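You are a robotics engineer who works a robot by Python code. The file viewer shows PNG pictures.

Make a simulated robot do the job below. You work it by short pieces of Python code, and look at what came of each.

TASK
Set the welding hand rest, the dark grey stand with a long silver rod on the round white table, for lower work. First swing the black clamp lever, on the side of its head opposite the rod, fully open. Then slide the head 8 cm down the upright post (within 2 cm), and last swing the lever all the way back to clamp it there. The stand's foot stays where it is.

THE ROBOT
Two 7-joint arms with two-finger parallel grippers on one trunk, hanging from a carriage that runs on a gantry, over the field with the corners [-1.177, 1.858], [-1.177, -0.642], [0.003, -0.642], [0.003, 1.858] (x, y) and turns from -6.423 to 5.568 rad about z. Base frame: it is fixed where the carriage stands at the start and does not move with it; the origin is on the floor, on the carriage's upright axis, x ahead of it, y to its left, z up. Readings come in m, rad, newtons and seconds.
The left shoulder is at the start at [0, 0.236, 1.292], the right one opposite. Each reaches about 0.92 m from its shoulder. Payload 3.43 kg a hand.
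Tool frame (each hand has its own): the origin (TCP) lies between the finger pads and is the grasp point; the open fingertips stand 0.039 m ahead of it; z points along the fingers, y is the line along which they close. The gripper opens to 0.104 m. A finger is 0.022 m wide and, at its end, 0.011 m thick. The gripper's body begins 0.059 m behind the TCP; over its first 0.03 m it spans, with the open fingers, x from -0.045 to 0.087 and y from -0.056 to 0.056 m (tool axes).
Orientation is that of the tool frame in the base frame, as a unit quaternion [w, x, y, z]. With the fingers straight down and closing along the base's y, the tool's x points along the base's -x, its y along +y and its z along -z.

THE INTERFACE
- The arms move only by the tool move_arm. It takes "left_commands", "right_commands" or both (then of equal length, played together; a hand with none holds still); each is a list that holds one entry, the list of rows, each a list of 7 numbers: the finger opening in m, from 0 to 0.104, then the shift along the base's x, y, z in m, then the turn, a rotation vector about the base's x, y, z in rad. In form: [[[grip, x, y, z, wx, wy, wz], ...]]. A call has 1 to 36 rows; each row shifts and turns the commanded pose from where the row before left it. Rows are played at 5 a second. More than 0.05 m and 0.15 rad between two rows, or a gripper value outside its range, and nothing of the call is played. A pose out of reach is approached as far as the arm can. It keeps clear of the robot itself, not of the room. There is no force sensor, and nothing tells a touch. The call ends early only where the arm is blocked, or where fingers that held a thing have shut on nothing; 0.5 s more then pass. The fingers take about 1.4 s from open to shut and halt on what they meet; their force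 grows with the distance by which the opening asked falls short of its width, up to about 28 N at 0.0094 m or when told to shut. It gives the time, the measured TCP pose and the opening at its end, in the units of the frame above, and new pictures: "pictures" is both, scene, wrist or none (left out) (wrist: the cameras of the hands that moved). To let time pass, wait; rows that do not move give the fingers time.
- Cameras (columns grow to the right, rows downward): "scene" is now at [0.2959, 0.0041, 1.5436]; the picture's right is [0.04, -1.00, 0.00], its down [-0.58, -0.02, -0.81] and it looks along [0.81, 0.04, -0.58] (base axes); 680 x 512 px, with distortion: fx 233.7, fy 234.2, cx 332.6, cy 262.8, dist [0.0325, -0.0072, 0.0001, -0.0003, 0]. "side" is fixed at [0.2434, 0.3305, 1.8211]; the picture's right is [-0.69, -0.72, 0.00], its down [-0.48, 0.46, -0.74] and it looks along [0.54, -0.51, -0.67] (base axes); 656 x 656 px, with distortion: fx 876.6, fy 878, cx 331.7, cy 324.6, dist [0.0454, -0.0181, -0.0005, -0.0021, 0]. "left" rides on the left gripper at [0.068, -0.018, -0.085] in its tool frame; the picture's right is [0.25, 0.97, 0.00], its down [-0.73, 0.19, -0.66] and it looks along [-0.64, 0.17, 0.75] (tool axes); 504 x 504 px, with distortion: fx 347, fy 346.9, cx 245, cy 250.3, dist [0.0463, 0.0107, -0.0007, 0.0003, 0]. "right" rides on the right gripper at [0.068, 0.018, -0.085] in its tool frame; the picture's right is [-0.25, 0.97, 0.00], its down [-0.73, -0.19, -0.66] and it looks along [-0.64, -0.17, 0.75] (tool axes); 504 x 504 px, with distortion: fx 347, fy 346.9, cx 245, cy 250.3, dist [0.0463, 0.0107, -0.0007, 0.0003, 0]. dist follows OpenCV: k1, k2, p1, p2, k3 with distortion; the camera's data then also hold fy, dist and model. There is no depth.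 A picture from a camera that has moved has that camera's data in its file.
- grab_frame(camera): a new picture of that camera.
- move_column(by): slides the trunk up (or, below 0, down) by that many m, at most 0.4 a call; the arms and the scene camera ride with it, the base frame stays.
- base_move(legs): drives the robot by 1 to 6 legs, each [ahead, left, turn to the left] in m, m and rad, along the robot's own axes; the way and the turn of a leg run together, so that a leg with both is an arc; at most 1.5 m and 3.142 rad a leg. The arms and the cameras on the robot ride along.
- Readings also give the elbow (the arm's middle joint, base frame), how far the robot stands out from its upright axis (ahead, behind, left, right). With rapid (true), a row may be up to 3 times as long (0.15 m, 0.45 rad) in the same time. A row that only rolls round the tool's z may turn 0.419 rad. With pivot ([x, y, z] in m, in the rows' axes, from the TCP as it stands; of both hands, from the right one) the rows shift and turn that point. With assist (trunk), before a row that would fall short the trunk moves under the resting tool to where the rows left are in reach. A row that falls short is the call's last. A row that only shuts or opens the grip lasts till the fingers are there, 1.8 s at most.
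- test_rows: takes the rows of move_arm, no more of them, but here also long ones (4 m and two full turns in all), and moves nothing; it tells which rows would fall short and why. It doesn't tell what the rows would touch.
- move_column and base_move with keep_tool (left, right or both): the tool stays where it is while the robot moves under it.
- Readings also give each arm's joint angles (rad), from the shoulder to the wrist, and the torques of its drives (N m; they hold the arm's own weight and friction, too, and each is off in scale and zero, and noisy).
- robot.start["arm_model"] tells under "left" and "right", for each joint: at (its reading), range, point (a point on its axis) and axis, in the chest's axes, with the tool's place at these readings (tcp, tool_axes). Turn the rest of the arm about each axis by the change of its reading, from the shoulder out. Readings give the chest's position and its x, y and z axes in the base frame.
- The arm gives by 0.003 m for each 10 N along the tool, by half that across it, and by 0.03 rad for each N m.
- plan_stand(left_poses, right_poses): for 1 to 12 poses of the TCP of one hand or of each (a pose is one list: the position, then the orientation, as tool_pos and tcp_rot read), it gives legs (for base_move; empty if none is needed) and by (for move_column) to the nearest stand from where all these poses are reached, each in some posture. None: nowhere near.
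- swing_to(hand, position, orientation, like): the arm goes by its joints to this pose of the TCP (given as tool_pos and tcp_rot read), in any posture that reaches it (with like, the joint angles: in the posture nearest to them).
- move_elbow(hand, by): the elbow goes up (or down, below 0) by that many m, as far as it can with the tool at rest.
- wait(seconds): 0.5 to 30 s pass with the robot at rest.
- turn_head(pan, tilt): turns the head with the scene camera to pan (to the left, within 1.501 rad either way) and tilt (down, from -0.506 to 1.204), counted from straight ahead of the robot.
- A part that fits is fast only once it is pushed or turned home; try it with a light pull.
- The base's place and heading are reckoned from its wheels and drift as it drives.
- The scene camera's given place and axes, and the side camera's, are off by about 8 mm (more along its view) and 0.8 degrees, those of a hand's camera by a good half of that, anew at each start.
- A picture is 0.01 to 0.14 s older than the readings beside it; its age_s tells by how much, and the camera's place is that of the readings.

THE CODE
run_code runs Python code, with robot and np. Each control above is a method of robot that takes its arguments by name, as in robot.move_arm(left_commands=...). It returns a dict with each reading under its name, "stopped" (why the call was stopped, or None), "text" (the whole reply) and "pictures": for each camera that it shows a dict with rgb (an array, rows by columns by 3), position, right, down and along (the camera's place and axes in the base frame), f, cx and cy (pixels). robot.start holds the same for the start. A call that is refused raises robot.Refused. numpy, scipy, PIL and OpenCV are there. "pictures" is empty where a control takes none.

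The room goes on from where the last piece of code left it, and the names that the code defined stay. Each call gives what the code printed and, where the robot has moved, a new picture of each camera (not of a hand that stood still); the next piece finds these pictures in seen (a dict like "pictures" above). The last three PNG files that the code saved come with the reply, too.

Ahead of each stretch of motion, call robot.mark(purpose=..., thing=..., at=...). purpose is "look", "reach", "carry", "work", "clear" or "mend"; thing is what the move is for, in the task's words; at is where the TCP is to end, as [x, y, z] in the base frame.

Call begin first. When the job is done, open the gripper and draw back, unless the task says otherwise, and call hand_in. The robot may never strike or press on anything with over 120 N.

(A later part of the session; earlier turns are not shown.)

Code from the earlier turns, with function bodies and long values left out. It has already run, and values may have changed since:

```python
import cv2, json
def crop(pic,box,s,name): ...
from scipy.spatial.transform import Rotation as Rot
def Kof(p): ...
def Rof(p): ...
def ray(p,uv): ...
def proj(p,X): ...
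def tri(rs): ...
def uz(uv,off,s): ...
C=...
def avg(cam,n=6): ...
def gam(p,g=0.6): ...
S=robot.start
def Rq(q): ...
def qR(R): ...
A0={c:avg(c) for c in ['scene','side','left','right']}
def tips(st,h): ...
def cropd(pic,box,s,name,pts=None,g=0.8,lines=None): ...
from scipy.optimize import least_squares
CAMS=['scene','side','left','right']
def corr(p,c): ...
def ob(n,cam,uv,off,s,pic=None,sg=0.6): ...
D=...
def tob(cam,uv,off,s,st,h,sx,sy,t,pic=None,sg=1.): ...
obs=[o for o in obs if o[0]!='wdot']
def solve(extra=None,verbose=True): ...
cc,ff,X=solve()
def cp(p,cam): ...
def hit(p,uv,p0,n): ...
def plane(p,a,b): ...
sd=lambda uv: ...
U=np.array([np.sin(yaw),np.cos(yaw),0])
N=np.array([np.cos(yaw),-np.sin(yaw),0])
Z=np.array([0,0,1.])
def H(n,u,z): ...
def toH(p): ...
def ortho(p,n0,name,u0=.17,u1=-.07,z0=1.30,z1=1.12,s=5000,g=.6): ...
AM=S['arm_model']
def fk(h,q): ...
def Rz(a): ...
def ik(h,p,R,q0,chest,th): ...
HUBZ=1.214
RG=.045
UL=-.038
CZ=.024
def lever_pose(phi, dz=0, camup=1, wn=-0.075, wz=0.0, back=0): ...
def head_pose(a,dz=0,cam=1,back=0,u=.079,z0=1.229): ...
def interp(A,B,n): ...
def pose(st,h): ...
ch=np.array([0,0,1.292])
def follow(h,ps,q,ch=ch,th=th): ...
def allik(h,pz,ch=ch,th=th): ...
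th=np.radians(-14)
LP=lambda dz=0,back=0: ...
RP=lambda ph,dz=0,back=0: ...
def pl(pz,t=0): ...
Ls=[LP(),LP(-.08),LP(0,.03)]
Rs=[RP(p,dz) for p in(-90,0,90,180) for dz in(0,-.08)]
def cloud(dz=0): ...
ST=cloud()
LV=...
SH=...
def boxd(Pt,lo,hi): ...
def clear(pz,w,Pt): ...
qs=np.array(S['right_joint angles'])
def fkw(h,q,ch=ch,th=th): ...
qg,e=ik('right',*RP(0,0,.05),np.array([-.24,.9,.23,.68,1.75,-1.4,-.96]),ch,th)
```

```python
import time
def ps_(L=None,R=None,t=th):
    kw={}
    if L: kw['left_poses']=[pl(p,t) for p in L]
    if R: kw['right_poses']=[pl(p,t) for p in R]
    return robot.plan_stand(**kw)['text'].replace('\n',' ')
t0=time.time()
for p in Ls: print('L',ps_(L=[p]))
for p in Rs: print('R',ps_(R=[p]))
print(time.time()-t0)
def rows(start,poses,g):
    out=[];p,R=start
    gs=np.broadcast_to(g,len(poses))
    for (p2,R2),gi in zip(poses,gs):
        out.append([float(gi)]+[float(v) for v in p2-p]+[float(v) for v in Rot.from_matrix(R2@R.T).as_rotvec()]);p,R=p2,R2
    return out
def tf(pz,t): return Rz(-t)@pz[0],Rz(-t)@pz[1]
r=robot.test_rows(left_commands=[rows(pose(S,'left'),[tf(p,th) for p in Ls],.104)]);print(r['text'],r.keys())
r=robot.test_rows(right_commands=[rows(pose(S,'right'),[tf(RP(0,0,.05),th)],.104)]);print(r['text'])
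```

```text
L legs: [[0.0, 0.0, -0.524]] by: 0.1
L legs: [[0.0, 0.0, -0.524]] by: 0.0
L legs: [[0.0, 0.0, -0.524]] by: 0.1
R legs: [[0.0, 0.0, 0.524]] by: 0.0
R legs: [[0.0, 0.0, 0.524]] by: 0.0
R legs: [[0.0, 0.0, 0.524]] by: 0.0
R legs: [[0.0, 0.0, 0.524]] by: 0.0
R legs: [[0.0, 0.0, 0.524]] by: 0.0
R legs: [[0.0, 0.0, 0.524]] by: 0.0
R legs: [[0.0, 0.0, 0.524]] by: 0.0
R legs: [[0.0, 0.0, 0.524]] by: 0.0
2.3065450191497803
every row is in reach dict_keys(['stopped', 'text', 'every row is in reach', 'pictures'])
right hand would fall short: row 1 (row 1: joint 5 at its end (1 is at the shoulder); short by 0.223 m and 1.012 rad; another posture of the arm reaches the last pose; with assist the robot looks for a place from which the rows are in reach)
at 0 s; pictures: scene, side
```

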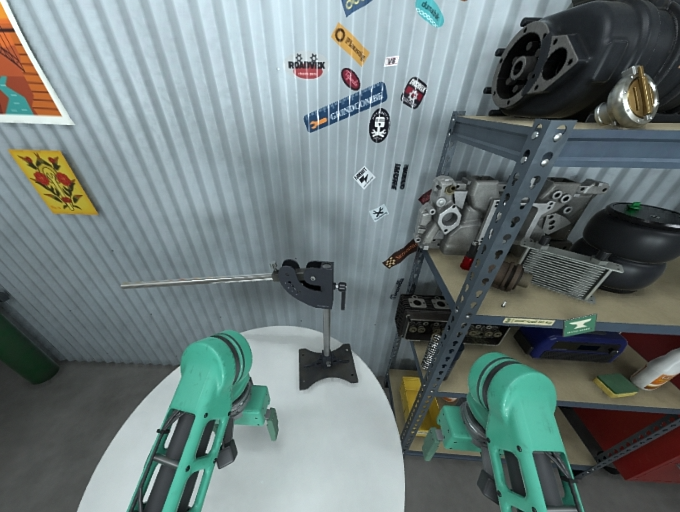

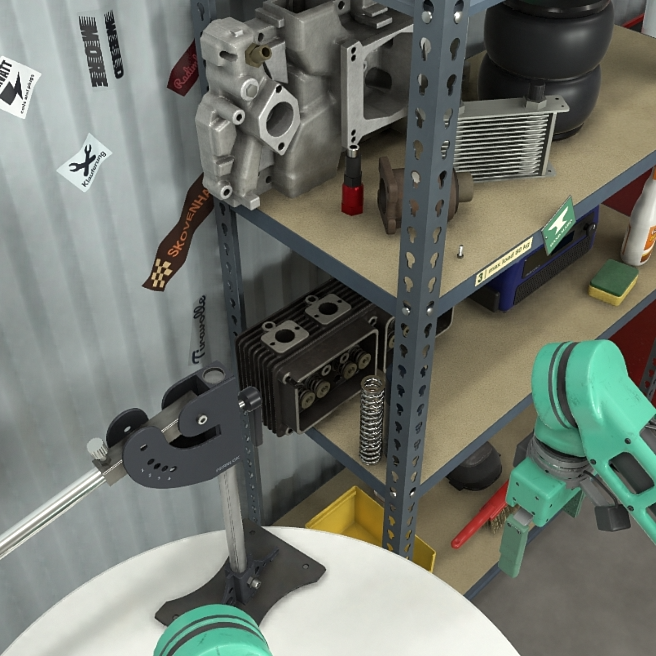

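```python
for dx in(.01,.02,.03):
    r=robot.test_rows(left_commands=[rows(pose(S,'left'),[tf((p[0]+dx*N,p[1]),th) for p in Ls],.104)]);print(dx,r['text'])
    p=RP(0,-.08);r=robot.test_rows(right_commands=[rows(pose(S,'right'),[tf((p[0]+dx*N,p[1]),th)],.104)]);print(dx,r['text'])
from scipy.interpolate import CubicSpline,PchipInterpolator
def jpath(way,ts,n):
    f=PchipInterpolator(ts,np.array(way));return [f(t) for t in np.arange(1,n+1)/n]
for q5m in(1.8,2.2,2.6):
  for mid in([-.28,.15,.8,1.1],[-.28,.3,.5,1.25],[-.28,.2,.8,.8]):
    qm=np.array(mid+[q5m,0,0]);qm[6]=qs[6]+(qg[6]-qs[6])*.65+(q5m-1.8)*(-1)
    Q=jpath([qs,qm,qg],[0,.65,1],24);PZ=[fkw('right',q) for q in Q]
    rw=np.array(rows(pose(S,'right'),[tf(p,th) for p in PZ],.05))
    r=robot.test_rows(right_commands=[rw.tolist()])
    print(q5m,mid,'len',np.linalg.norm(rw[:,1:4],axis=1).sum().round(2),np.linalg.norm(rw[:,4:],axis=1).sum().round(2),min(clear(p,.1,SH).min() for p in PZ).round(3),r['text'][:150])
```

```text
0.01 every row is in reach
0.01 right hand would fall short: row 1 (row 1: joint 5 at its end (1 is at the shoulder); short by 0.252 m and 1.082 rad; another posture of the arm reaches the last pose; with assist the robot looks for a place from which the rows are in reach)
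0.02 every row is in reach
0.02 right hand would fall short: row 1 (row 1: joint 5 at its end (1 is at the shoulder); short by 0.257 m and 1.082 rad; another posture of the arm reaches the last pose; with assist the robot looks for a place from which the rows are in reach)
0.03 left hand would fall short: row 3 (row 3: the arm is stretched; short by 0.013 m and 0.0 rad; the last pose is in reach with the trunk moved by 0.05 m; with assist the robot looks for a place from which the rows are in reach)
0.03 right hand would fall short: row 1 (row 1: joint 5 at its end (1 is at the shoulder); short by 0.261 m and 1.082 rad; the last pose is in reach with the trunk moved by -0.05 m; with assist the robot looks for a place from which the rows are in reach)
1.8 [-0.28, 0.15, 0.8, 1.1] len 0.75 6.27 0.058 every row is in reach
1.8 [-0.28, 0.3, 0.5, 1.25] len 0.75 6.28 0.051 every row is in reach
1.8 [-0.28, 0.2, 0.8, 0.8] len 0.66 6.41 0.032 every row is in reach
2.2 [-0.28, 0.15, 0.8, 1.1] len 0.74 6.53 0.062 every row is in reach
2.2 [-0.28, 0.3, 0.5, 1.25] len 0.76 6.55 0.058 every row is in reach
2.2 [-0.28, 0.2, 0.8, 0.8] len 0.66 6.62 0.029 every row is in reach
2.6 [-0.28, 0.15, 0.8, 1.1] len 0.77 6.96 0.059 every row is in reach
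2.6 [-0.28, 0.3, 0.5, 1.25] len 0.8 6.98 0.051 every row is in reach
2.6 [-0.28, 0.2, 0.8, 0.8] len 0.71 7.0 0.026 every row is in reach
at 0 s; pictures: scene, side
```

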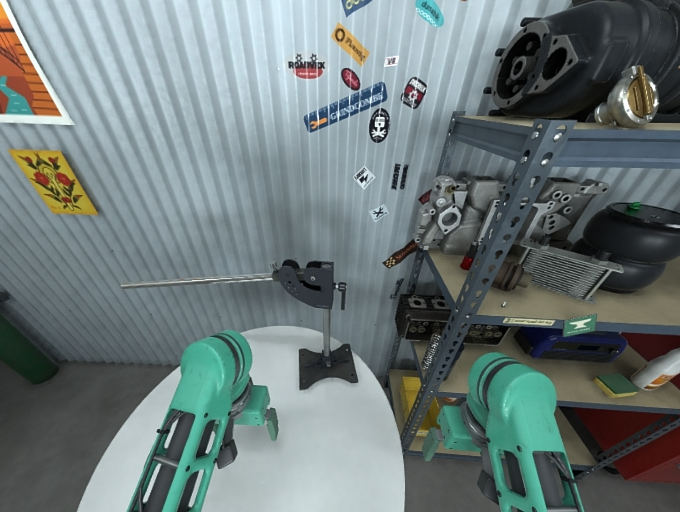

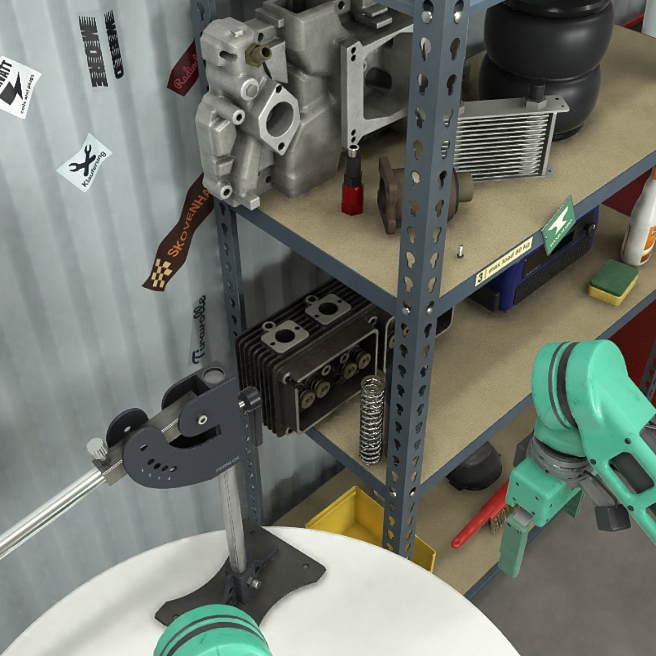

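```python
from scipy.spatial.transform import RotationSpline
def spline(way,ts,tt):
    f=CubicSpline(ts,np.array([w[0] for w in way]),bc_type='natural');g=RotationSpline(ts,Rot.from_matrix([w[1] for w in way]))
    return [(f(t),g(t).as_matrix()) for t in tt]
def rod(a,t):
    K=np.array([[0,-a[2],a[1]],[a[2],0,-a[0]],[-a[1],a[0],0]]);return np.eye(3)+np.sin(t)[:,None,None]*K+(1-np.cos(t))[:,None,None]*(K@K)
def fkv(h,Q,ch,th):
    m=AM[h];n=len(Q);R=np.tile(np.eye(3),(n,1,1));t=np.zeros((n,3))
    for i in range(7):
        a=np.array(m['axis'][i]);a=a/np.linalg.norm(a);p=np.array(m['point'][i]);Ri=rod(a,Q[:,i]-m['at'][i])
        t=np.einsum('nij,nj->ni',R,p-Ri@p)+t;R=R@Ri
    return (R@np.array(m['tcp'])+t)@Rz(th).T+ch,Rz(th)@R@np.array(m['tool_axes']).T
def optpath(qs,qg,ch,th,n=18,q5max=2.6,xmax=.64):
    qm=np.array([-.28,.15,.8,1.1,2.0,0,-1.5]);Q0=np.array(jpath([qs,qm,qg],[0,.65,1],n))[:-1]
    lo,hi=np.array(AM['right']['range']).T;hi=hi.copy();hi[4]=q5max
    def r(x):
        Q=np.vstack([qs,x.reshape(-1,7),qg]);p,R=fkv('right',Q,ch,th)
        dr=Rot.from_matrix(R[1:]@R[:-1].transpose(0,2,1)).as_rotvec();dp=np.diff(p,axis=0)
        ds=np.linalg.norm(p[:,:2]-[.762,-.33],axis=1)
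        return np.r_[dr.ravel(),5*dp.ravel(),.5*np.diff(Q,axis=0).ravel(),2*np.diff(dr,axis=0).ravel(),10*np.diff(dp,axis=0).ravel(),10*np.maximum(0,.18-ds),.15*(Q[:,2]-(.8*Q[:,3]-.05))]
    s=least_squares(r,np.clip(Q0,lo+1e-3,hi-1e-3).ravel(),bounds=(np.tile(lo,n-1),np.tile(hi,n-1)),max_nfev=60)
    Q=np.vstack([qs,s.x.reshape(-1,7),qg]);p,R=fkv('right',Q,ch,th);return Q,list(zip(p,R))
Q,PZ=optpath(qs,qg,ch,th)
for q,p in zip(Q,PZ): print(q.round(2),p[0],p[1][:,2].round(2),clear(p,.1,SH).min().round(3))
rw=np.array(rows(pose(S,'right'),[tf(p,th) for p in PZ[1:]],.05));print('len',np.linalg.norm(rw[:,1:4],axis=1).sum().round(2),np.linalg.norm(rw[:,4:],axis=1).sum().round(2))
for seq in([0,30,60,90,100,110,120],[0,-45,-90,-135,-180]):
    print(robot.test_rows(right_commands=[rows(pose(S,'right'),[tf(p,th) for p in PZ[1:]+[RP(a) for a in seq]],.05)])['text'])
```

```text
[ 0.01 -0.03  1.    1.08  1.85  2.86  1.83] [ 0.4263 -0.3564  0.9997] [-0.  0. -1.] 0.27
[-0.12  0.02  1.01  1.02  1.65  2.77  1.65] [ 0.4431 -0.3468  1.0094] [-0.04 -0.25 -0.97] 0.246
[-0.24  0.06  0.96  1.    1.5   2.63  1.52] [ 0.4593 -0.3365  1.0209] [-0.03 -0.48 -0.88] 0.239
[-0.34  0.08  0.91  0.99  1.39  2.46  1.4 ] [ 0.4751 -0.3252  1.0344] [ 0.02 -0.68 -0.73] 0.221
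[-0.42  0.09  0.86  0.99  1.3   2.27  1.29] [ 0.491  -0.3126  1.0494] [ 0.11 -0.82 -0.56] 0.214
[-0.48  0.07  0.83  1.    1.24  2.07  1.18] [ 0.5071 -0.2989  1.0653] [ 0.23 -0.9  -0.37] 0.189
[-0.52  0.03  0.8   1.03  1.19  1.84  1.07] [ 0.5236 -0.2839  1.0816] [ 0.36 -0.91 -0.18] 0.167
[-0.54 -0.02  0.78  1.06  1.17  1.6   0.96] [ 0.5403 -0.2677  1.098 ] [ 0.51 -0.86 -0.01] 0.155
[-0.53 -0.07  0.77  1.11  1.16  1.34  0.84] [ 0.5571 -0.2505  1.1141] [ 0.64 -0.76  0.13] 0.152
[-0.51 -0.11  0.77  1.16  1.18  1.06  0.71] [ 0.5735 -0.2325  1.1294] [ 0.76 -0.61  0.23] 0.154
[-0.47 -0.14  0.76  1.21  1.22  0.77  0.57] [ 0.5893 -0.214   1.1436] [ 0.86 -0.43  0.29] 0.157
[-0.42 -0.14  0.74  1.26  1.29  0.47  0.41] [ 0.6041 -0.1953  1.1561] [ 0.92 -0.23  0.32] 0.161
[-0.37 -0.11  0.72  1.27  1.39  0.16  0.24] [ 0.6177 -0.1766  1.1664] [ 0.95 -0.02  0.32] 0.164
[-0.31 -0.05  0.69  1.25  1.51 -0.14  0.04] [ 0.6301 -0.1583  1.174 ] [0.93 0.18 0.31] 0.168
[-0.26  0.05  0.66  1.2   1.61 -0.45 -0.13] [ 0.6412 -0.1403  1.1788] [0.88 0.39 0.28] 0.17
[-0.21  0.18  0.61  1.11  1.68 -0.75 -0.29] [ 0.6509 -0.1229  1.1815] [0.79 0.57 0.22] 0.154
[-0.18  0.35  0.54  1.01  1.73 -1.04 -0.43] [ 0.6592 -0.106   1.1827] [0.67 0.73 0.12] 0.147
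[-0.18  0.55  0.45  0.9   1.74 -1.31 -0.57] [ 0.6664 -0.0897  1.183 ] [ 0.54  0.84 -0.02] 0.139
[-0.19  0.78  0.33  0.78  1.71 -1.54 -0.72] [ 0.6727 -0.0738  1.183 ] [ 0.4   0.9  -0.19] 0.116
len 0.43 6.2
every row is in reach
every row is in reach
at 0 s; pictures: scene, side
```

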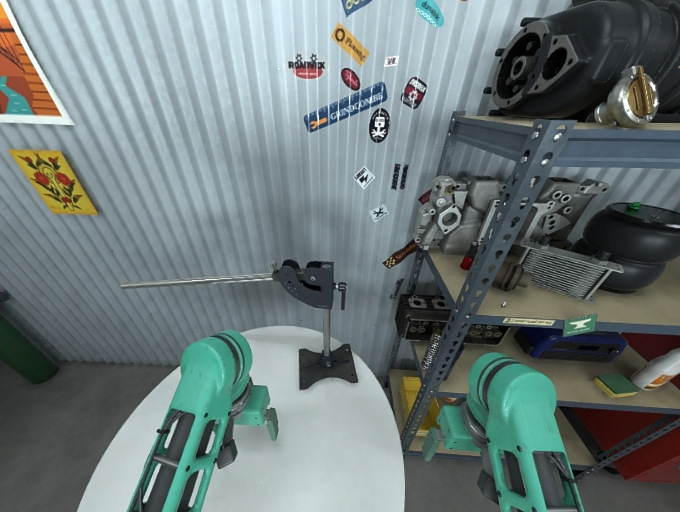

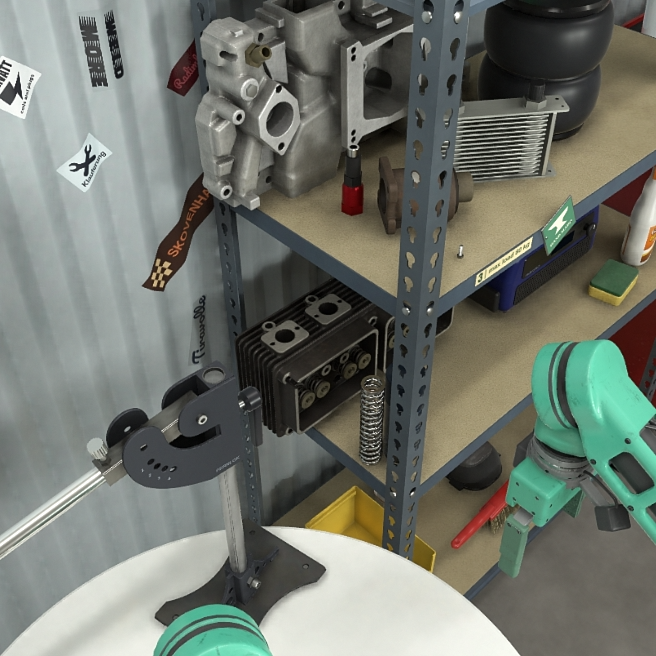

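```python
def pitch(pz,b,p): return np.array(p),Rot.from_rotvec(-U*np.radians(b)).as_matrix()@pz[1]
def leftway(start):
    G=LP()
    W2=pitch(G,22,H(-.022,.092,1.322)); W3=pitch(G,8,H(0,.088,1.283))
    W1=(H(-.125,.07,1.235),Rot.from_rotvec(-U*np.radians(24)).as_matrix()@interp(start,G,10)[6][1])
    return [start,W1,W2,W3],[0,.5,.85,1]
p0,R0=pose(S,'left');st=(Rz(th)@p0,Rz(th)@R0)
way,ts=leftway(st);LZ=spline(way,ts,np.arange(1,25)/24)+interp(way[-1],LP(),4)
for p in LZ: print(p[0],p[1][:,2].round(2),clear(p,.104,np.r_[ST,LV]).round(3),round(np.linalg.norm(p[0]-.2145*p[1][:,2]-ch-Rz(th)@[0,.236,0]),3))
print(robot.test_rows(left_commands=[rows(pose(S,'left'),[tf(p,th) for p in LZ+[LP(-.08)]],.104)])['text'])
for a in(-135,-90,-45,0,45,90,120): print(a,clear(RP(a),.016,ST),clear(RP(a),.04,ST)[0].round(4),clear(RP(a),.016,SH))
```

```text
[0.5424 0.0586 1.0207] [ 0.05 -0.   -1.  ] [0.145 0.102 0.093] 0.508
[0.5427 0.0638 1.0408] [ 0.09 -0.02 -1.  ] [0.141 0.101 0.102] 0.494
[0.5434 0.069  1.0608] [ 0.14 -0.03 -0.99] [0.134 0.101 0.11 ] 0.481
[0.5444 0.0741 1.0807] [ 0.19 -0.05 -0.98] [0.126 0.098 0.117] 0.47
[0.5461 0.0792 1.1006] [ 0.23 -0.08 -0.97] [0.119 0.095 0.123] 0.46
[0.5485 0.0841 1.1203] [ 0.27 -0.1  -0.96] [0.11  0.095 0.129] 0.451
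[0.5517 0.0888 1.1399] [ 0.31 -0.13 -0.94] [0.098 0.094 0.135] 0.446
[0.556  0.0934 1.1593] [ 0.34 -0.16 -0.93] [0.083 0.093 0.14 ] 0.443
[0.5614 0.0978 1.1786] [ 0.37 -0.19 -0.91] [0.069 0.091 0.145] 0.443
[0.5682 0.102  1.1976] [ 0.39 -0.22 -0.89] [0.056 0.089 0.149] 0.445
[0.5763 0.1059 1.2164] [ 0.41 -0.25 -0.88] [0.046 0.09  0.152] 0.451
[0.5861 0.1095 1.235 ] [ 0.42 -0.28 -0.86] [0.036 0.095 0.155] 0.461
[0.5976 0.1129 1.2532] [ 0.43 -0.3  -0.85] [0.024 0.098 0.158] 0.473
[0.6103 0.1159 1.2705] [ 0.44 -0.32 -0.84] [0.011 0.103 0.16 ] 0.487
[0.6238 0.1185 1.2864] [ 0.44 -0.34 -0.83] [0.011 0.109 0.162] 0.504
[0.6376 0.1207 1.3002] [ 0.44 -0.35 -0.83] [0.021 0.113 0.164] 0.522
[0.6513 0.1223 1.3114] [ 0.43 -0.36 -0.83] [0.033 0.116 0.166] 0.541
[0.6644 0.1235 1.3194] [ 0.41 -0.37 -0.84] [0.04  0.117 0.166] 0.56
[0.6764 0.124  1.3236] [ 0.38 -0.37 -0.85] [0.045 0.116 0.165] 0.579
[0.6869 0.1239 1.3234] [ 0.34 -0.37 -0.86] [0.043 0.112 0.161] 0.597
[0.6953 0.1231 1.3184] [ 0.29 -0.37 -0.88] [0.038 0.105 0.155] 0.615
[0.702  0.1218 1.309 ] [ 0.23 -0.36 -0.9 ] [0.035 0.095 0.145] 0.631
[0.7074 0.12   1.2967] [ 0.17 -0.36 -0.92] [0.033 0.082 0.133] 0.647
[0.7121 0.118  1.283 ] [ 0.1  -0.35 -0.93] [0.031 0.069 0.119] 0.662
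[0.7118 0.1131 1.269 ] [ 0.07 -0.35 -0.93] [0.033 0.054 0.105] 0.665
[0.7114 0.1081 1.255 ] [ 0.04 -0.35 -0.94] [0.035 0.039 0.09 ] 0.668
[0.711  0.1031 1.241 ] [ 0.01 -0.34 -0.94] [0.036 0.024 0.076] 0.672
[0.7106 0.0981 1.227 ] [-0.03 -0.34 -0.94] [0.037 0.01  0.062] 0.676
every row is in reach
-135 [0.0139 0.1036 0.1566] 0.0162 [0.2443 0.1661 0.1104]
-90 [0.0216 0.1132 0.1607] 0.0216 [0.2552 0.1867 0.1081]
-45 [0.0139 0.1036 0.1566] 0.0162 [0.2443 0.1662 0.1104]
0 [0.0038 0.0925 0.1462] 0.0028 [0.2374 0.1602 0.1166]
45 [0.0057 0.0811 0.1354] 0.0014 [0.2325 0.1317 0.1236]
90 [0.0286 0.0764 0.1308] 0.0286 [0.2386 0.1413 0.1264]
120 [0.0144 0.0784 0.1329] 0.0082 [0.2335 0.1309 0.1251]
at 0 s; pictures: scene, side
```

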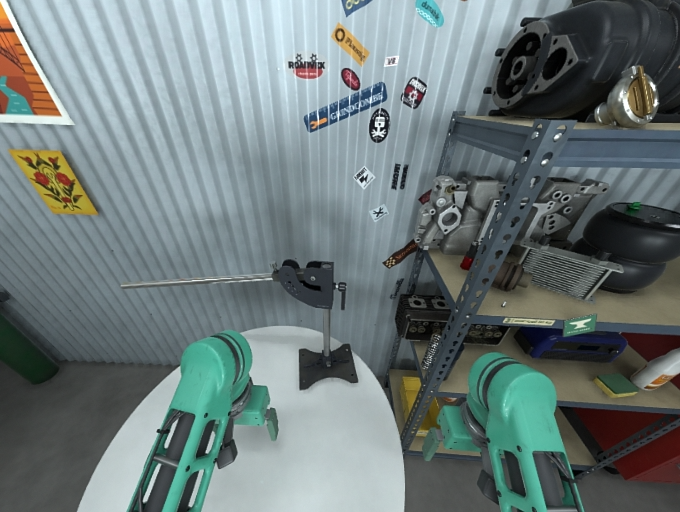

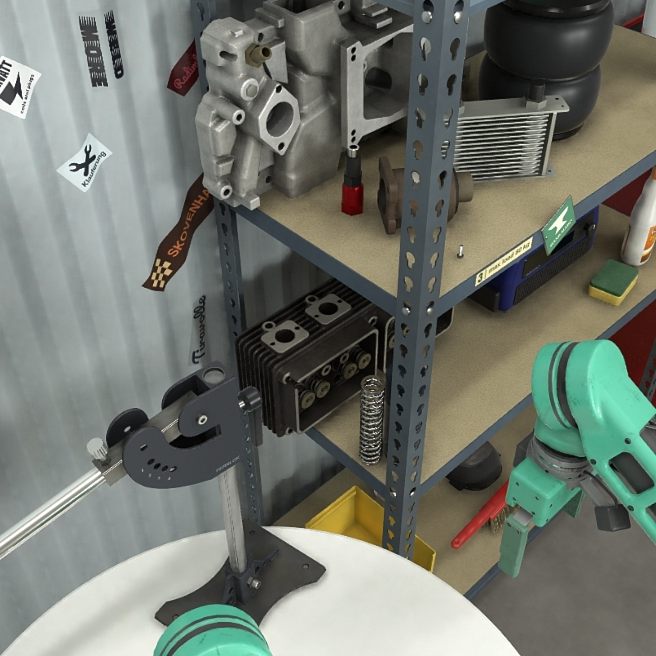

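```python
robot.mark(purpose='reach',thing='head of the welding hand rest',at=[float(v) for v in LP()[0]])
s1=robot.base_move(legs=[[0,0,-0.23]]);print(s1['text'])
A1={c:avg(c,4) for c in CAMS}
B1={c:cp(A1[c],c) for c in CAMS}
cropd(B1['scene'],(200,240,340,410),6,'a.png',[X[k] for k in list(C)+['hNL']])
cropd(B1['scene'],(280,150,460,330),6,'b.png',[X[k] for k in D])
```

```text
time: 1.3
left_tool_pos: [0.5422, 0.0636, 1.0011]
left_tcp_rot: [0.0, 0.113, 0.994, 0.0]
left_gripper_width: 0.1038
left_joint angles: [-0.103, 0.073, 0.902, 1.084, 1.847, 2.861, 1.95]
left_joint torques: [0.7, 24.16, 19.79, 5.79, 0.23, -0.13, 0.08]
left_elbow: [0.21, 0.1763, 1.0696]
right_tool_pos: [0.4335, -0.3497, 0.9994]
right_tcp_rot: [0.0, 0.114, 0.994, 0.001]
right_gripper_width: 0.104
right_joint angles: [0.016, -0.03, 1.005, 1.086, 1.848, 2.861, 1.833]
right_joint torques: [1.06, 15.1, 17.09, 9.39, 0.17, 0.27, -0.03]
right_elbow: [0.0898, -0.2657, 1.0724]
trunk travel left (down, up): [-0.305, 0.335]
robot x, y, heading: [0.0003, 0.0016, -0.224]
stands out: [0.574, 0.094, 0.314, 0.309]
chest position: [0.0006, 0.0004, 1.2918]
chest axes: [[0.9742, -0.2256, 0.0], [0.2256, 0.9742, 0.0003], [-0.0001, -0.0003, 1.0]]
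head pan, tilt: [0.044, 0.62]
at 1 s; pictures: scene, right, left, side, a.png, b.png
```

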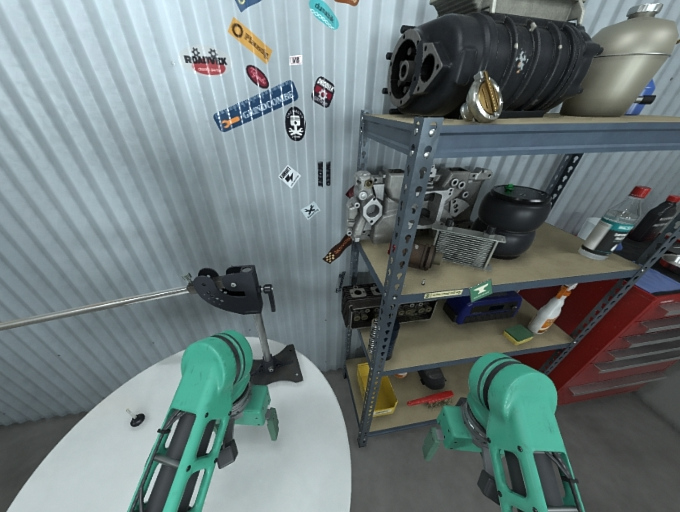

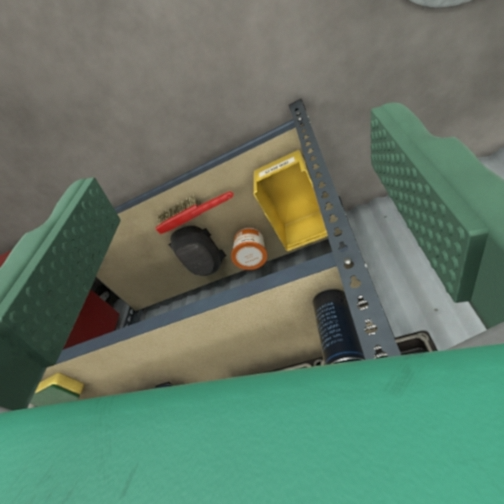

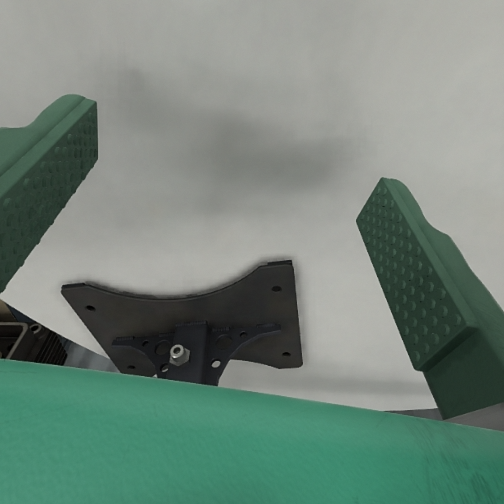

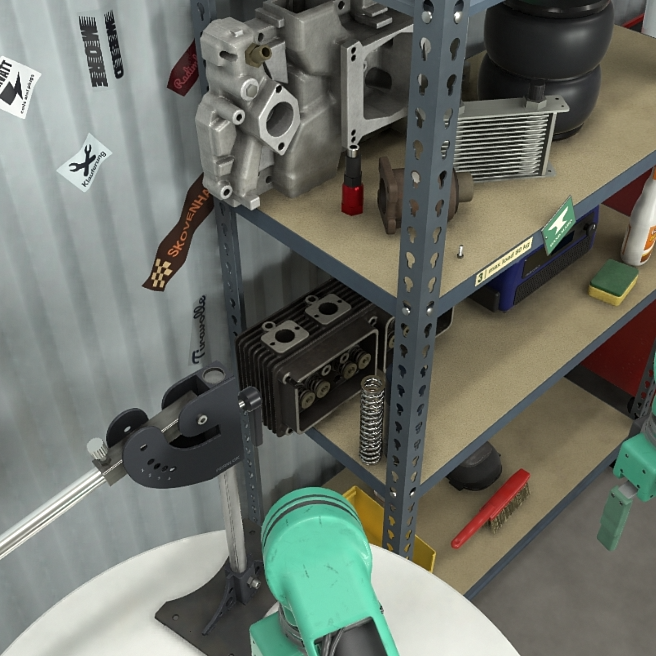

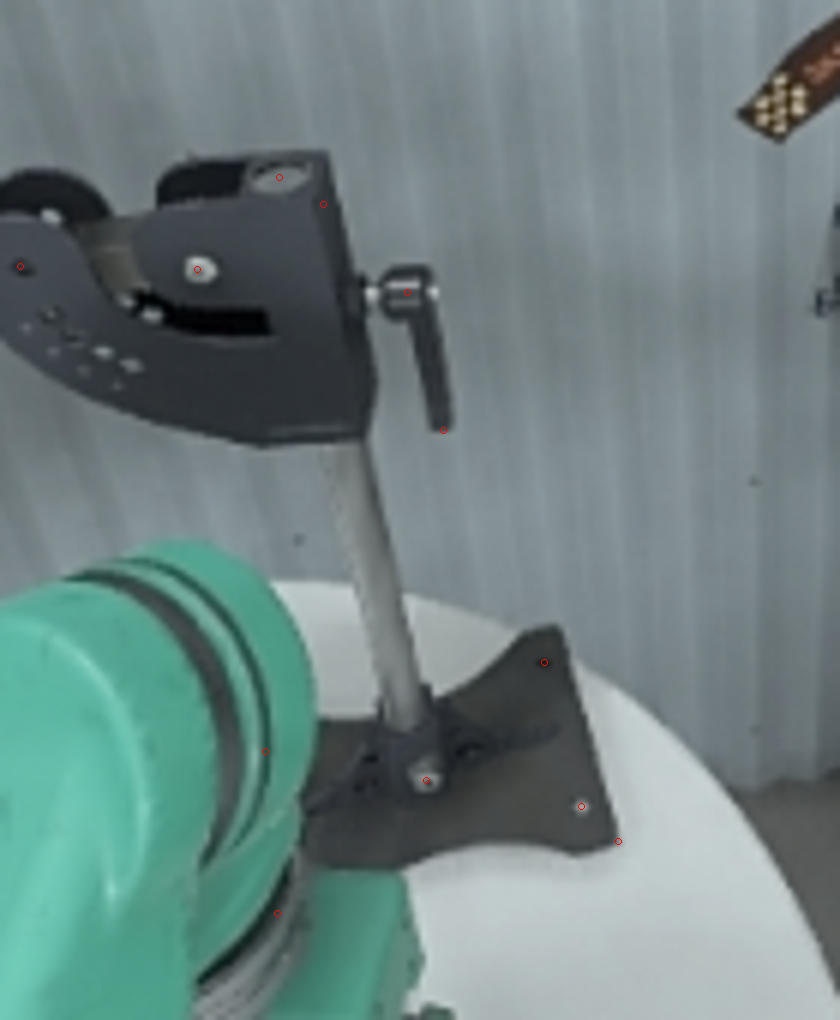

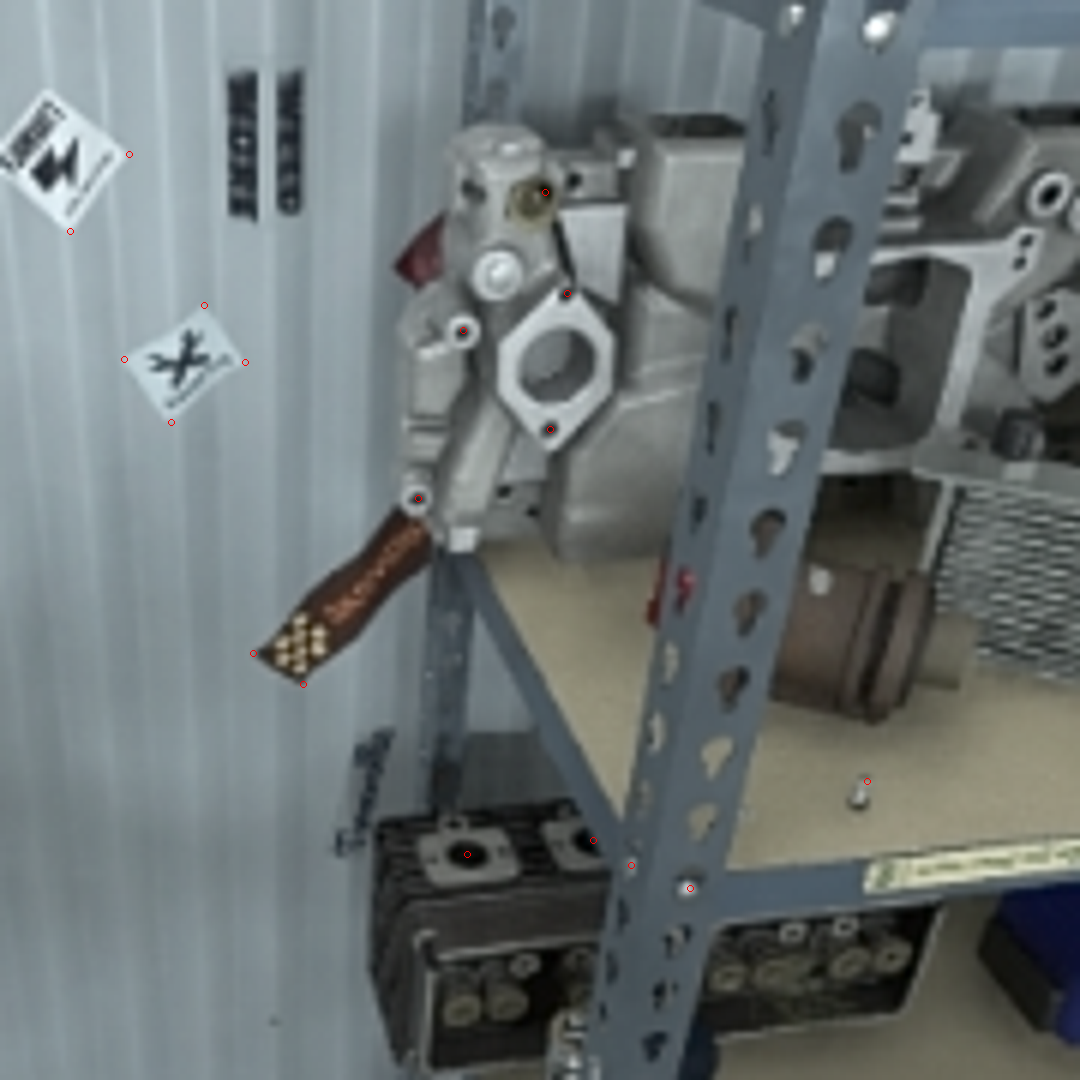

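```python
th=np.arctan2(s1['chest axes'][0][1],s1['chest axes'][0][0]);ch=np.array(s1['chest position'])
RP=lambda ph,dz=0,back=0: lever_pose(np.radians(ph),dz=dz,camup=-1,wn=-.07,wz=0.0,back=back)
qs=np.array(s1['right_joint angles'])
qg,e=ik('right',*RP(0,0,.05),qg,ch,th)
Q,PZ=optpath(qs,qg,ch,th);PZ[0]=pose(s1,'right');PZ[-1]=RP(0,0,.05)
arc=np.r_[0,np.cumsum(np.linalg.norm(np.array(rows(PZ[0],PZ[1:],0))[:,4:],axis=1))]
w=np.ones(45);w[0]=.6;w[-1]=.6;w[35]=.8;w[36]=.8
RZ=spline(PZ,arc/arc[-1],np.cumsum(w)/w.sum())
G=LP();st=pose(s1,'left')
way=[st,(H(-.135,.068,1.255),Rot.from_rotvec(-U*np.radians(22)).as_matrix()@interp(st,G,10)[5][1]),pitch(G,20,H(-.025,.091,1.325)),pitch(G,8,H(0,.088,1.283))]
tt=np.arange(1,37)/36;tt=tt-.6*np.sin(2*np.pi*tt)/(2*np.pi)
LZ=spline(way,[0,.52,.85,1],tt)
rl=rows(st,LZ,.104);rr=rows(PZ[0],RZ[:36],np.interp(np.arange(36),[0,14,28],[.104,.104,.04]))
print(arc[-1],np.linalg.norm(np.array(rr)[:,4:],axis=1).max(),np.linalg.norm(np.array(rl)[:,4:],axis=1).max(),np.linalg.norm(np.array(rl)[:,1:4],axis=1).max())
print('clear',min(clear(p,.104,np.r_[ST,LV]).min() for p in LZ),min(clear(p,.104,np.r_[ST,LV]).min() for p in RZ),min(clear(p,.104,SH).min() for p in RZ))
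print(robot.test_rows(left_commands=[rl],right_commands=[rr])['text'])
for seq in([0,30,60,90,110],[0,-45,-90,-135,-180]):
    print(robot.test_rows(right_commands=[rows(PZ[0],RZ[::2]+[RP(a) for a in seq]+[RP(a,-.08) for a in seq[::-1]],.05)])['text'])
```

```text
6.226504105464751 0.14229049556015919 0.10183654099016928 0.02267834483997731
clear 0.02225300158952416 0.04990553585730221 0.10462983899494116
every row is in reach
every row is in reach
every row is in reach
at 1 s; pictures: scene, side
```

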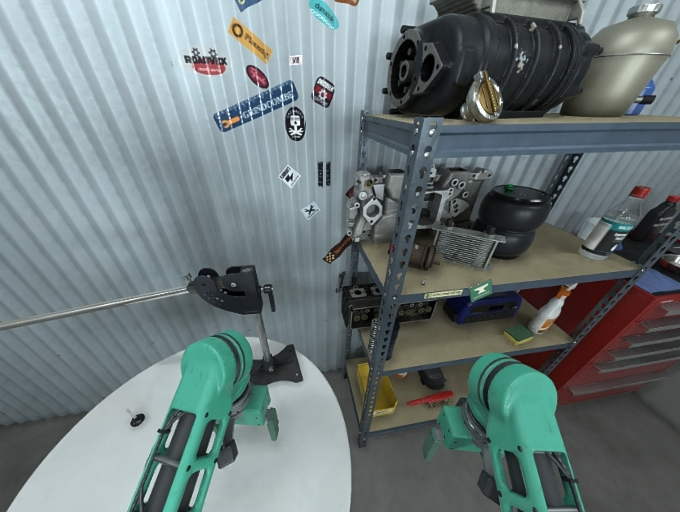

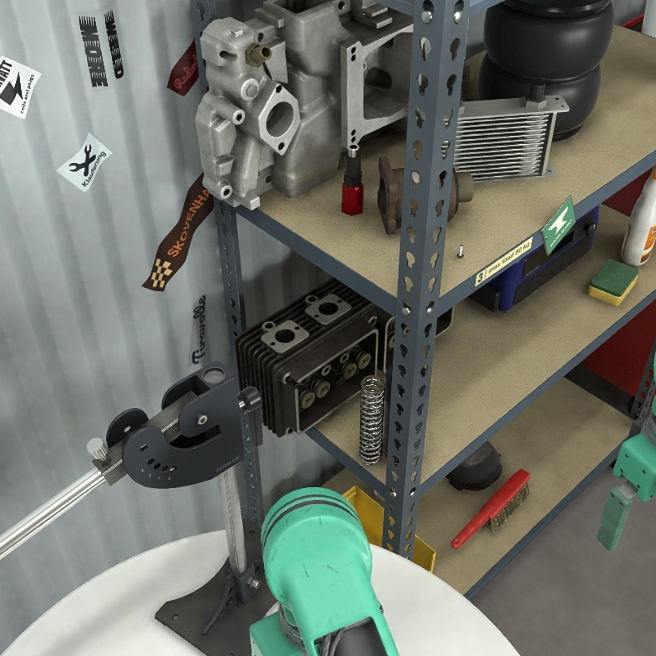

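```python
robot.mark(purpose='reach',thing='head of the welding hand rest (left hand) and its black clamp lever (right hand)',at=[float(v) for v in LP()[0]])
s2=robot.move_arm(left_commands=[rl],right_commands=[rr]);print(s2['text'])
def err(st,h,pz):
    p,R=pose(st,h);return p-pz[0],Rot.from_matrix(R@pz[1].T).as_rotvec()
print(err(s2,'left',LZ[-1]),err(s2,'right',RZ[35]))
A2={c:avg(c,4) for c in CAMS};B2={c:cp(A2[c],c) for c in CAMS}
def headlines(dz=0):
    L=[[H(n,u,1.268+dz) for u in np.linspace(-.012,.09,8)] for n in(-.0145,.0145)]
    L.append([H(0,u,1.247-(u-.027)*.189+dz) for u in np.linspace(.12,.2,5)]);return L
cropd(B2['left'],(0,0,504,504),2,'a.png',[X[k] for k in('posttop','bolt','thumb','hub','hNL','hFL','hNR','hFR')],lines=headlines())
```

```text
time: 9.6
left_tool_pos: [0.7106, 0.1168, 1.282]
left_tcp_rot: [0.169, 0.729, 0.659, -0.078]
left_gripper_width: 0.1038
left_joint angles: [0.168, 1.232, 0.644, 0.244, 2.485, 2.562, 0.668]
left_joint torques: [0.68, 36.3, 19.81, 5.67, 0.65, 0.12, 0.01]
left_elbow: [0.3471, 0.2119, 1.3187]
right_tool_pos: [0.6507, -0.1317, 1.1815]
right_tcp_rot: [0.568, 0.116, 0.598, 0.554]
right_gripper_width: 0.0402
right_joint angles: [-0.197, 0.463, -0.051, 1.576, 1.599, -0.693, -0.066]
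right_joint torques: [2.01, 18.05, 15.54, 10.54, 0.76, 0.71, 0.08]
right_elbow: [0.1143, -0.2355, 1.0128]
left joints allow a turn about the tool's z of: [3.665, -2.443]
right joints allow a turn about the tool's z of: [3.142, -2.793]
trunk travel left (down, up): [-0.305, 0.335]
robot x, y, heading: [0.0003, 0.0015, -0.225]
stands out: [0.736, 0.094, 0.399, 0.319]
chest position: [-0.001, -0.0007, 1.2868]
chest axes: [[0.9742, -0.2259, 0.0], [0.2259, 0.9742, 0.0], [0.0, 0.0, 1.0]]
head pan, tilt: [0.044, 0.62]
(array([-0.0015, -0.0012, -0.001 ]), array([ 0.0019, -0.0046,  0.0003])) (array([-0.0009, -0.0004,  0.0006]), array([-0.0028, -0.0053,  0.0004]))
at 10 s; pictures: scene, right, left, side, a.png
```

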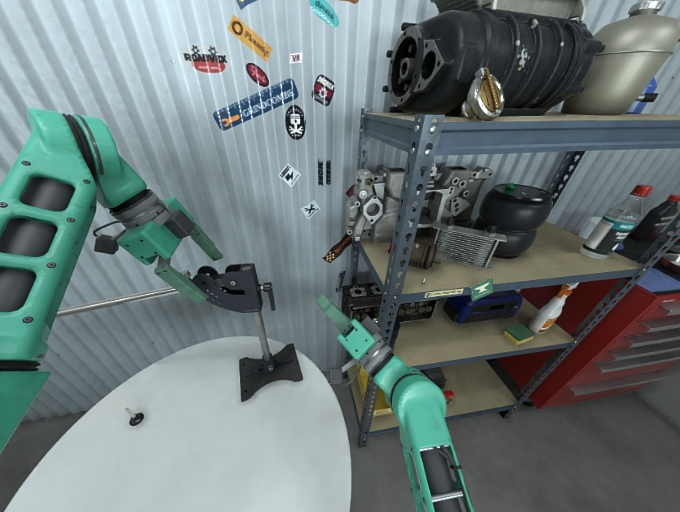

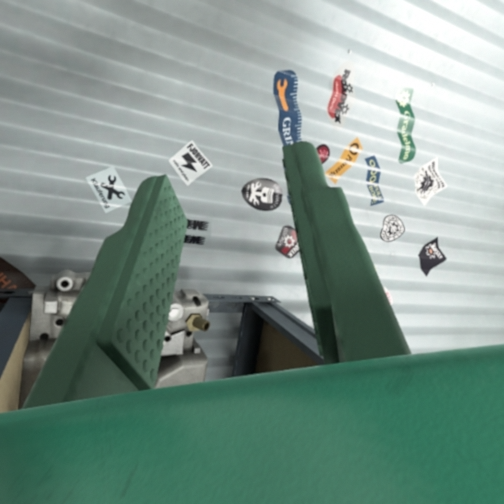

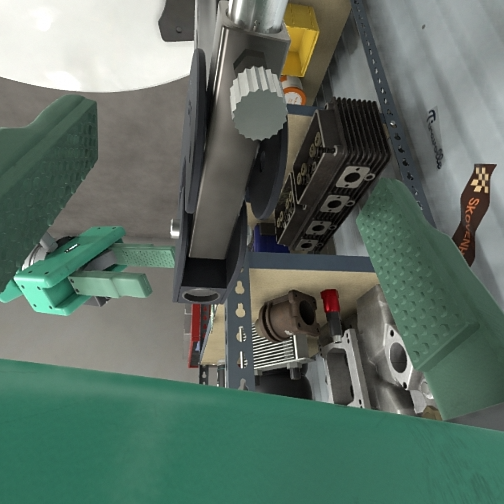

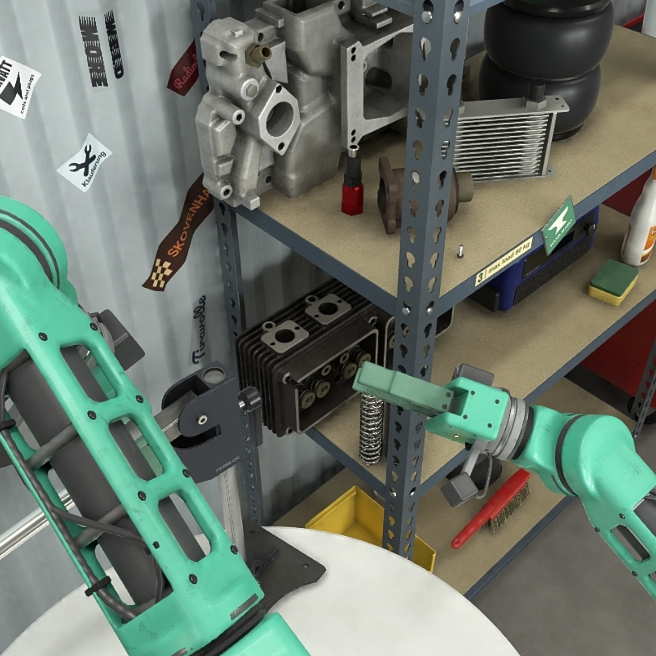

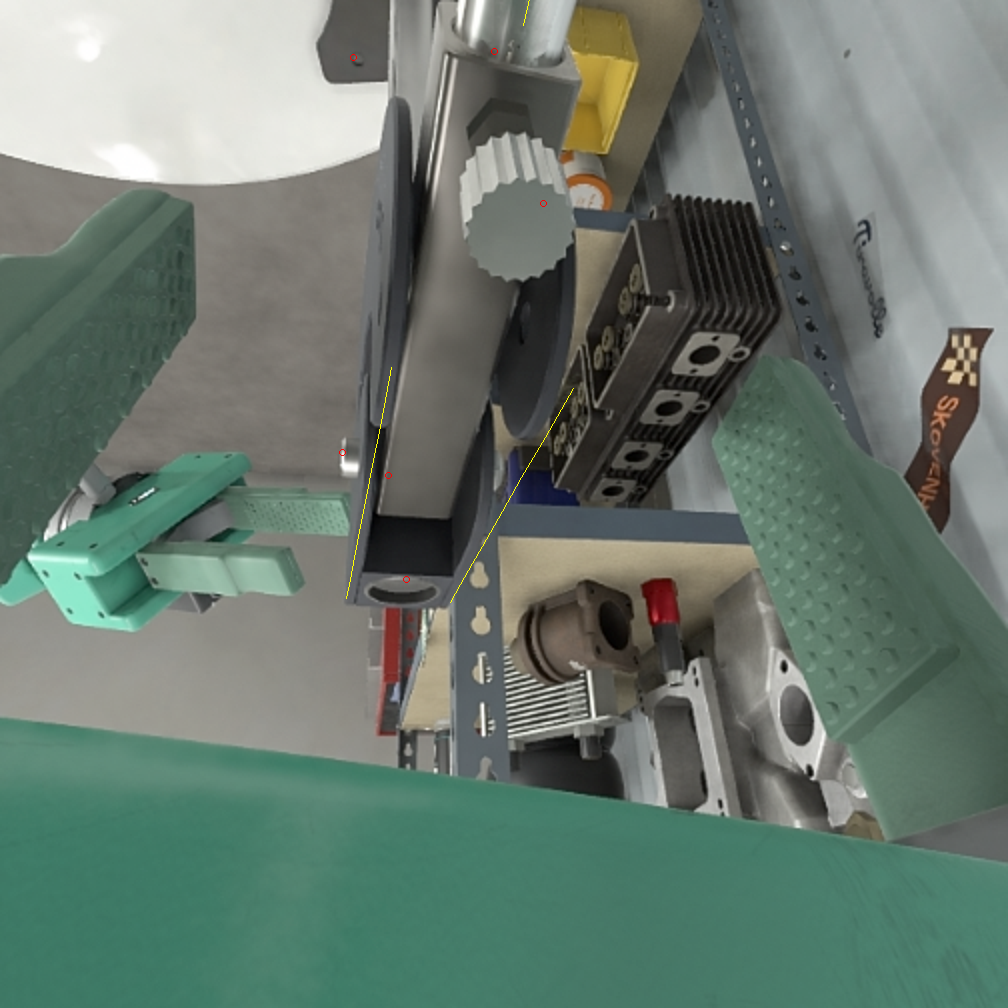

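```python
for n,uv,sg in(('posttop',(402,591),1.5),('thumb',(518,233),2),('hNR',(357,61),1),('cy1',(706,355),1),('cy2',(670,408),1),('bolt',(342,459),2),('sk1',(992,329),1.5),('sk2',(948,327),1.5)): ob(n,'left',uv,(0,0),2,pic=A2['left'],sg=sg)
for n,uv in(('hNR',(90,308)),('hNL',(276,288.5)),('hFL',(286,353.5)),('hFR',(132,367)),('fbolt',(177,352))): ob(n,'left',uv,(0,0),1,pic=A1['left'],sg=1)
for n,uv in(('m1',(64,284)),('m5',(205,324))): ob(n,'right',uv,(0,0),1,pic=A2['right'],sg=50)
obs=[o for o in obs if o[4]<40]
print(proj(B2['right'],np.array([X[k] for k in('m1','m2','m5','st1','st2','st3','st4','st5','st6')])))
cc,ff,X=solve()
for k in('posttop','bolt','h1','hub','tip','thumb','topNR'): print(k,toH(X[k]))
print(toH(np.mean([X[k] for k in('hNL','hNR','hFL','hFR')],0)))
B2={c:cp(A2[c],c) for c in CAMS};B0={c:cp(A0[c],c) for c in CAMS}
for uv in((346,603),(447,607)): print(toH(hit(B2['left'],uz(uv,(0,0),2),H(0,-.0125,0),U)))
p,R=pose(s2,'left')
for uv in((172,197),(186,208),(95,250),(112,253)): print('tool',(hit(B2['scene'],uv,p,R[:,1])-p)@R)
cropd(B2['scene'],(80,180,290,330),5,'a.png',tips(s2,'left'))
cropd(B2['side'],(340,340,560,520),5,'b.png',tips(s2,'right'))
cropd(B2['left'],(0,180,260,330),4,'c.png',tips(s2,'right'))
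```

```text
[[149.9704 298.6425]
 [ 62.4461 282.2368]
 [204.2986 323.9796]
 [183.5583 184.8361]
 [164.8081 158.9788]
 [128.9057 200.3453]
 [102.5468 212.1018]
 [ 78.7947 178.0259]
 [109.5386 165.722 ]]
cost 23.958356710526505 [-0.003   0.0008]
scene [ 0.0039 -0.0136  0.0093  0.0154  0.     -0.0175]
side [ 0.0035 -0.0022  0.0041 -0.007  -0.0005  0.0031]
left [ 0.0025  0.0035  0.0032 -0.0016 -0.0047 -0.0101]
right [ 0.0053  0.0055 -0.001  -0.0007  0.0127 -0.0008]
  big hFL left [-1.7276  0.4837]
[[0.5, -0.7], [0.5, 0.4], [0.3, -0.5], [0.0, 0.2], [0.0, -0.2], [0.1, 0.6], [-0.3, -0.6], [0.2, 0.5], [0.1, -0.0], [0.1, 0.4], [-0.7, -0.2], [0.2, -0.1], [-0.1, -1.0], [0.0, 0.3], [0.2, -0.7]]
posttop [-0.0019  0.0004  1.2721]
bolt [-0.02    0.0263  1.2493]
h1 [-0.016   0.0818  1.2516]
hub [-0.0029 -0.034   1.2203]
tip [-0.0027 -0.0377  1.1508]
thumb [-0.0012  0.1144  1.2657]
topNR [-0.0124 -0.015   1.2678]
[-0.0029  0.0001  0.9247]
[-0.0155 -0.0125  1.272 ]
[ 0.0129 -0.0125  1.272 ]
tool [-0.0593  0.     -0.1262]
tool [-0.0647 -0.     -0.1044]
tool [ 0.1238  0.     -0.0911]
tool [ 0.1061  0.     -0.0764]
at 10 s; pictures: a.png, b.png, c.png
```

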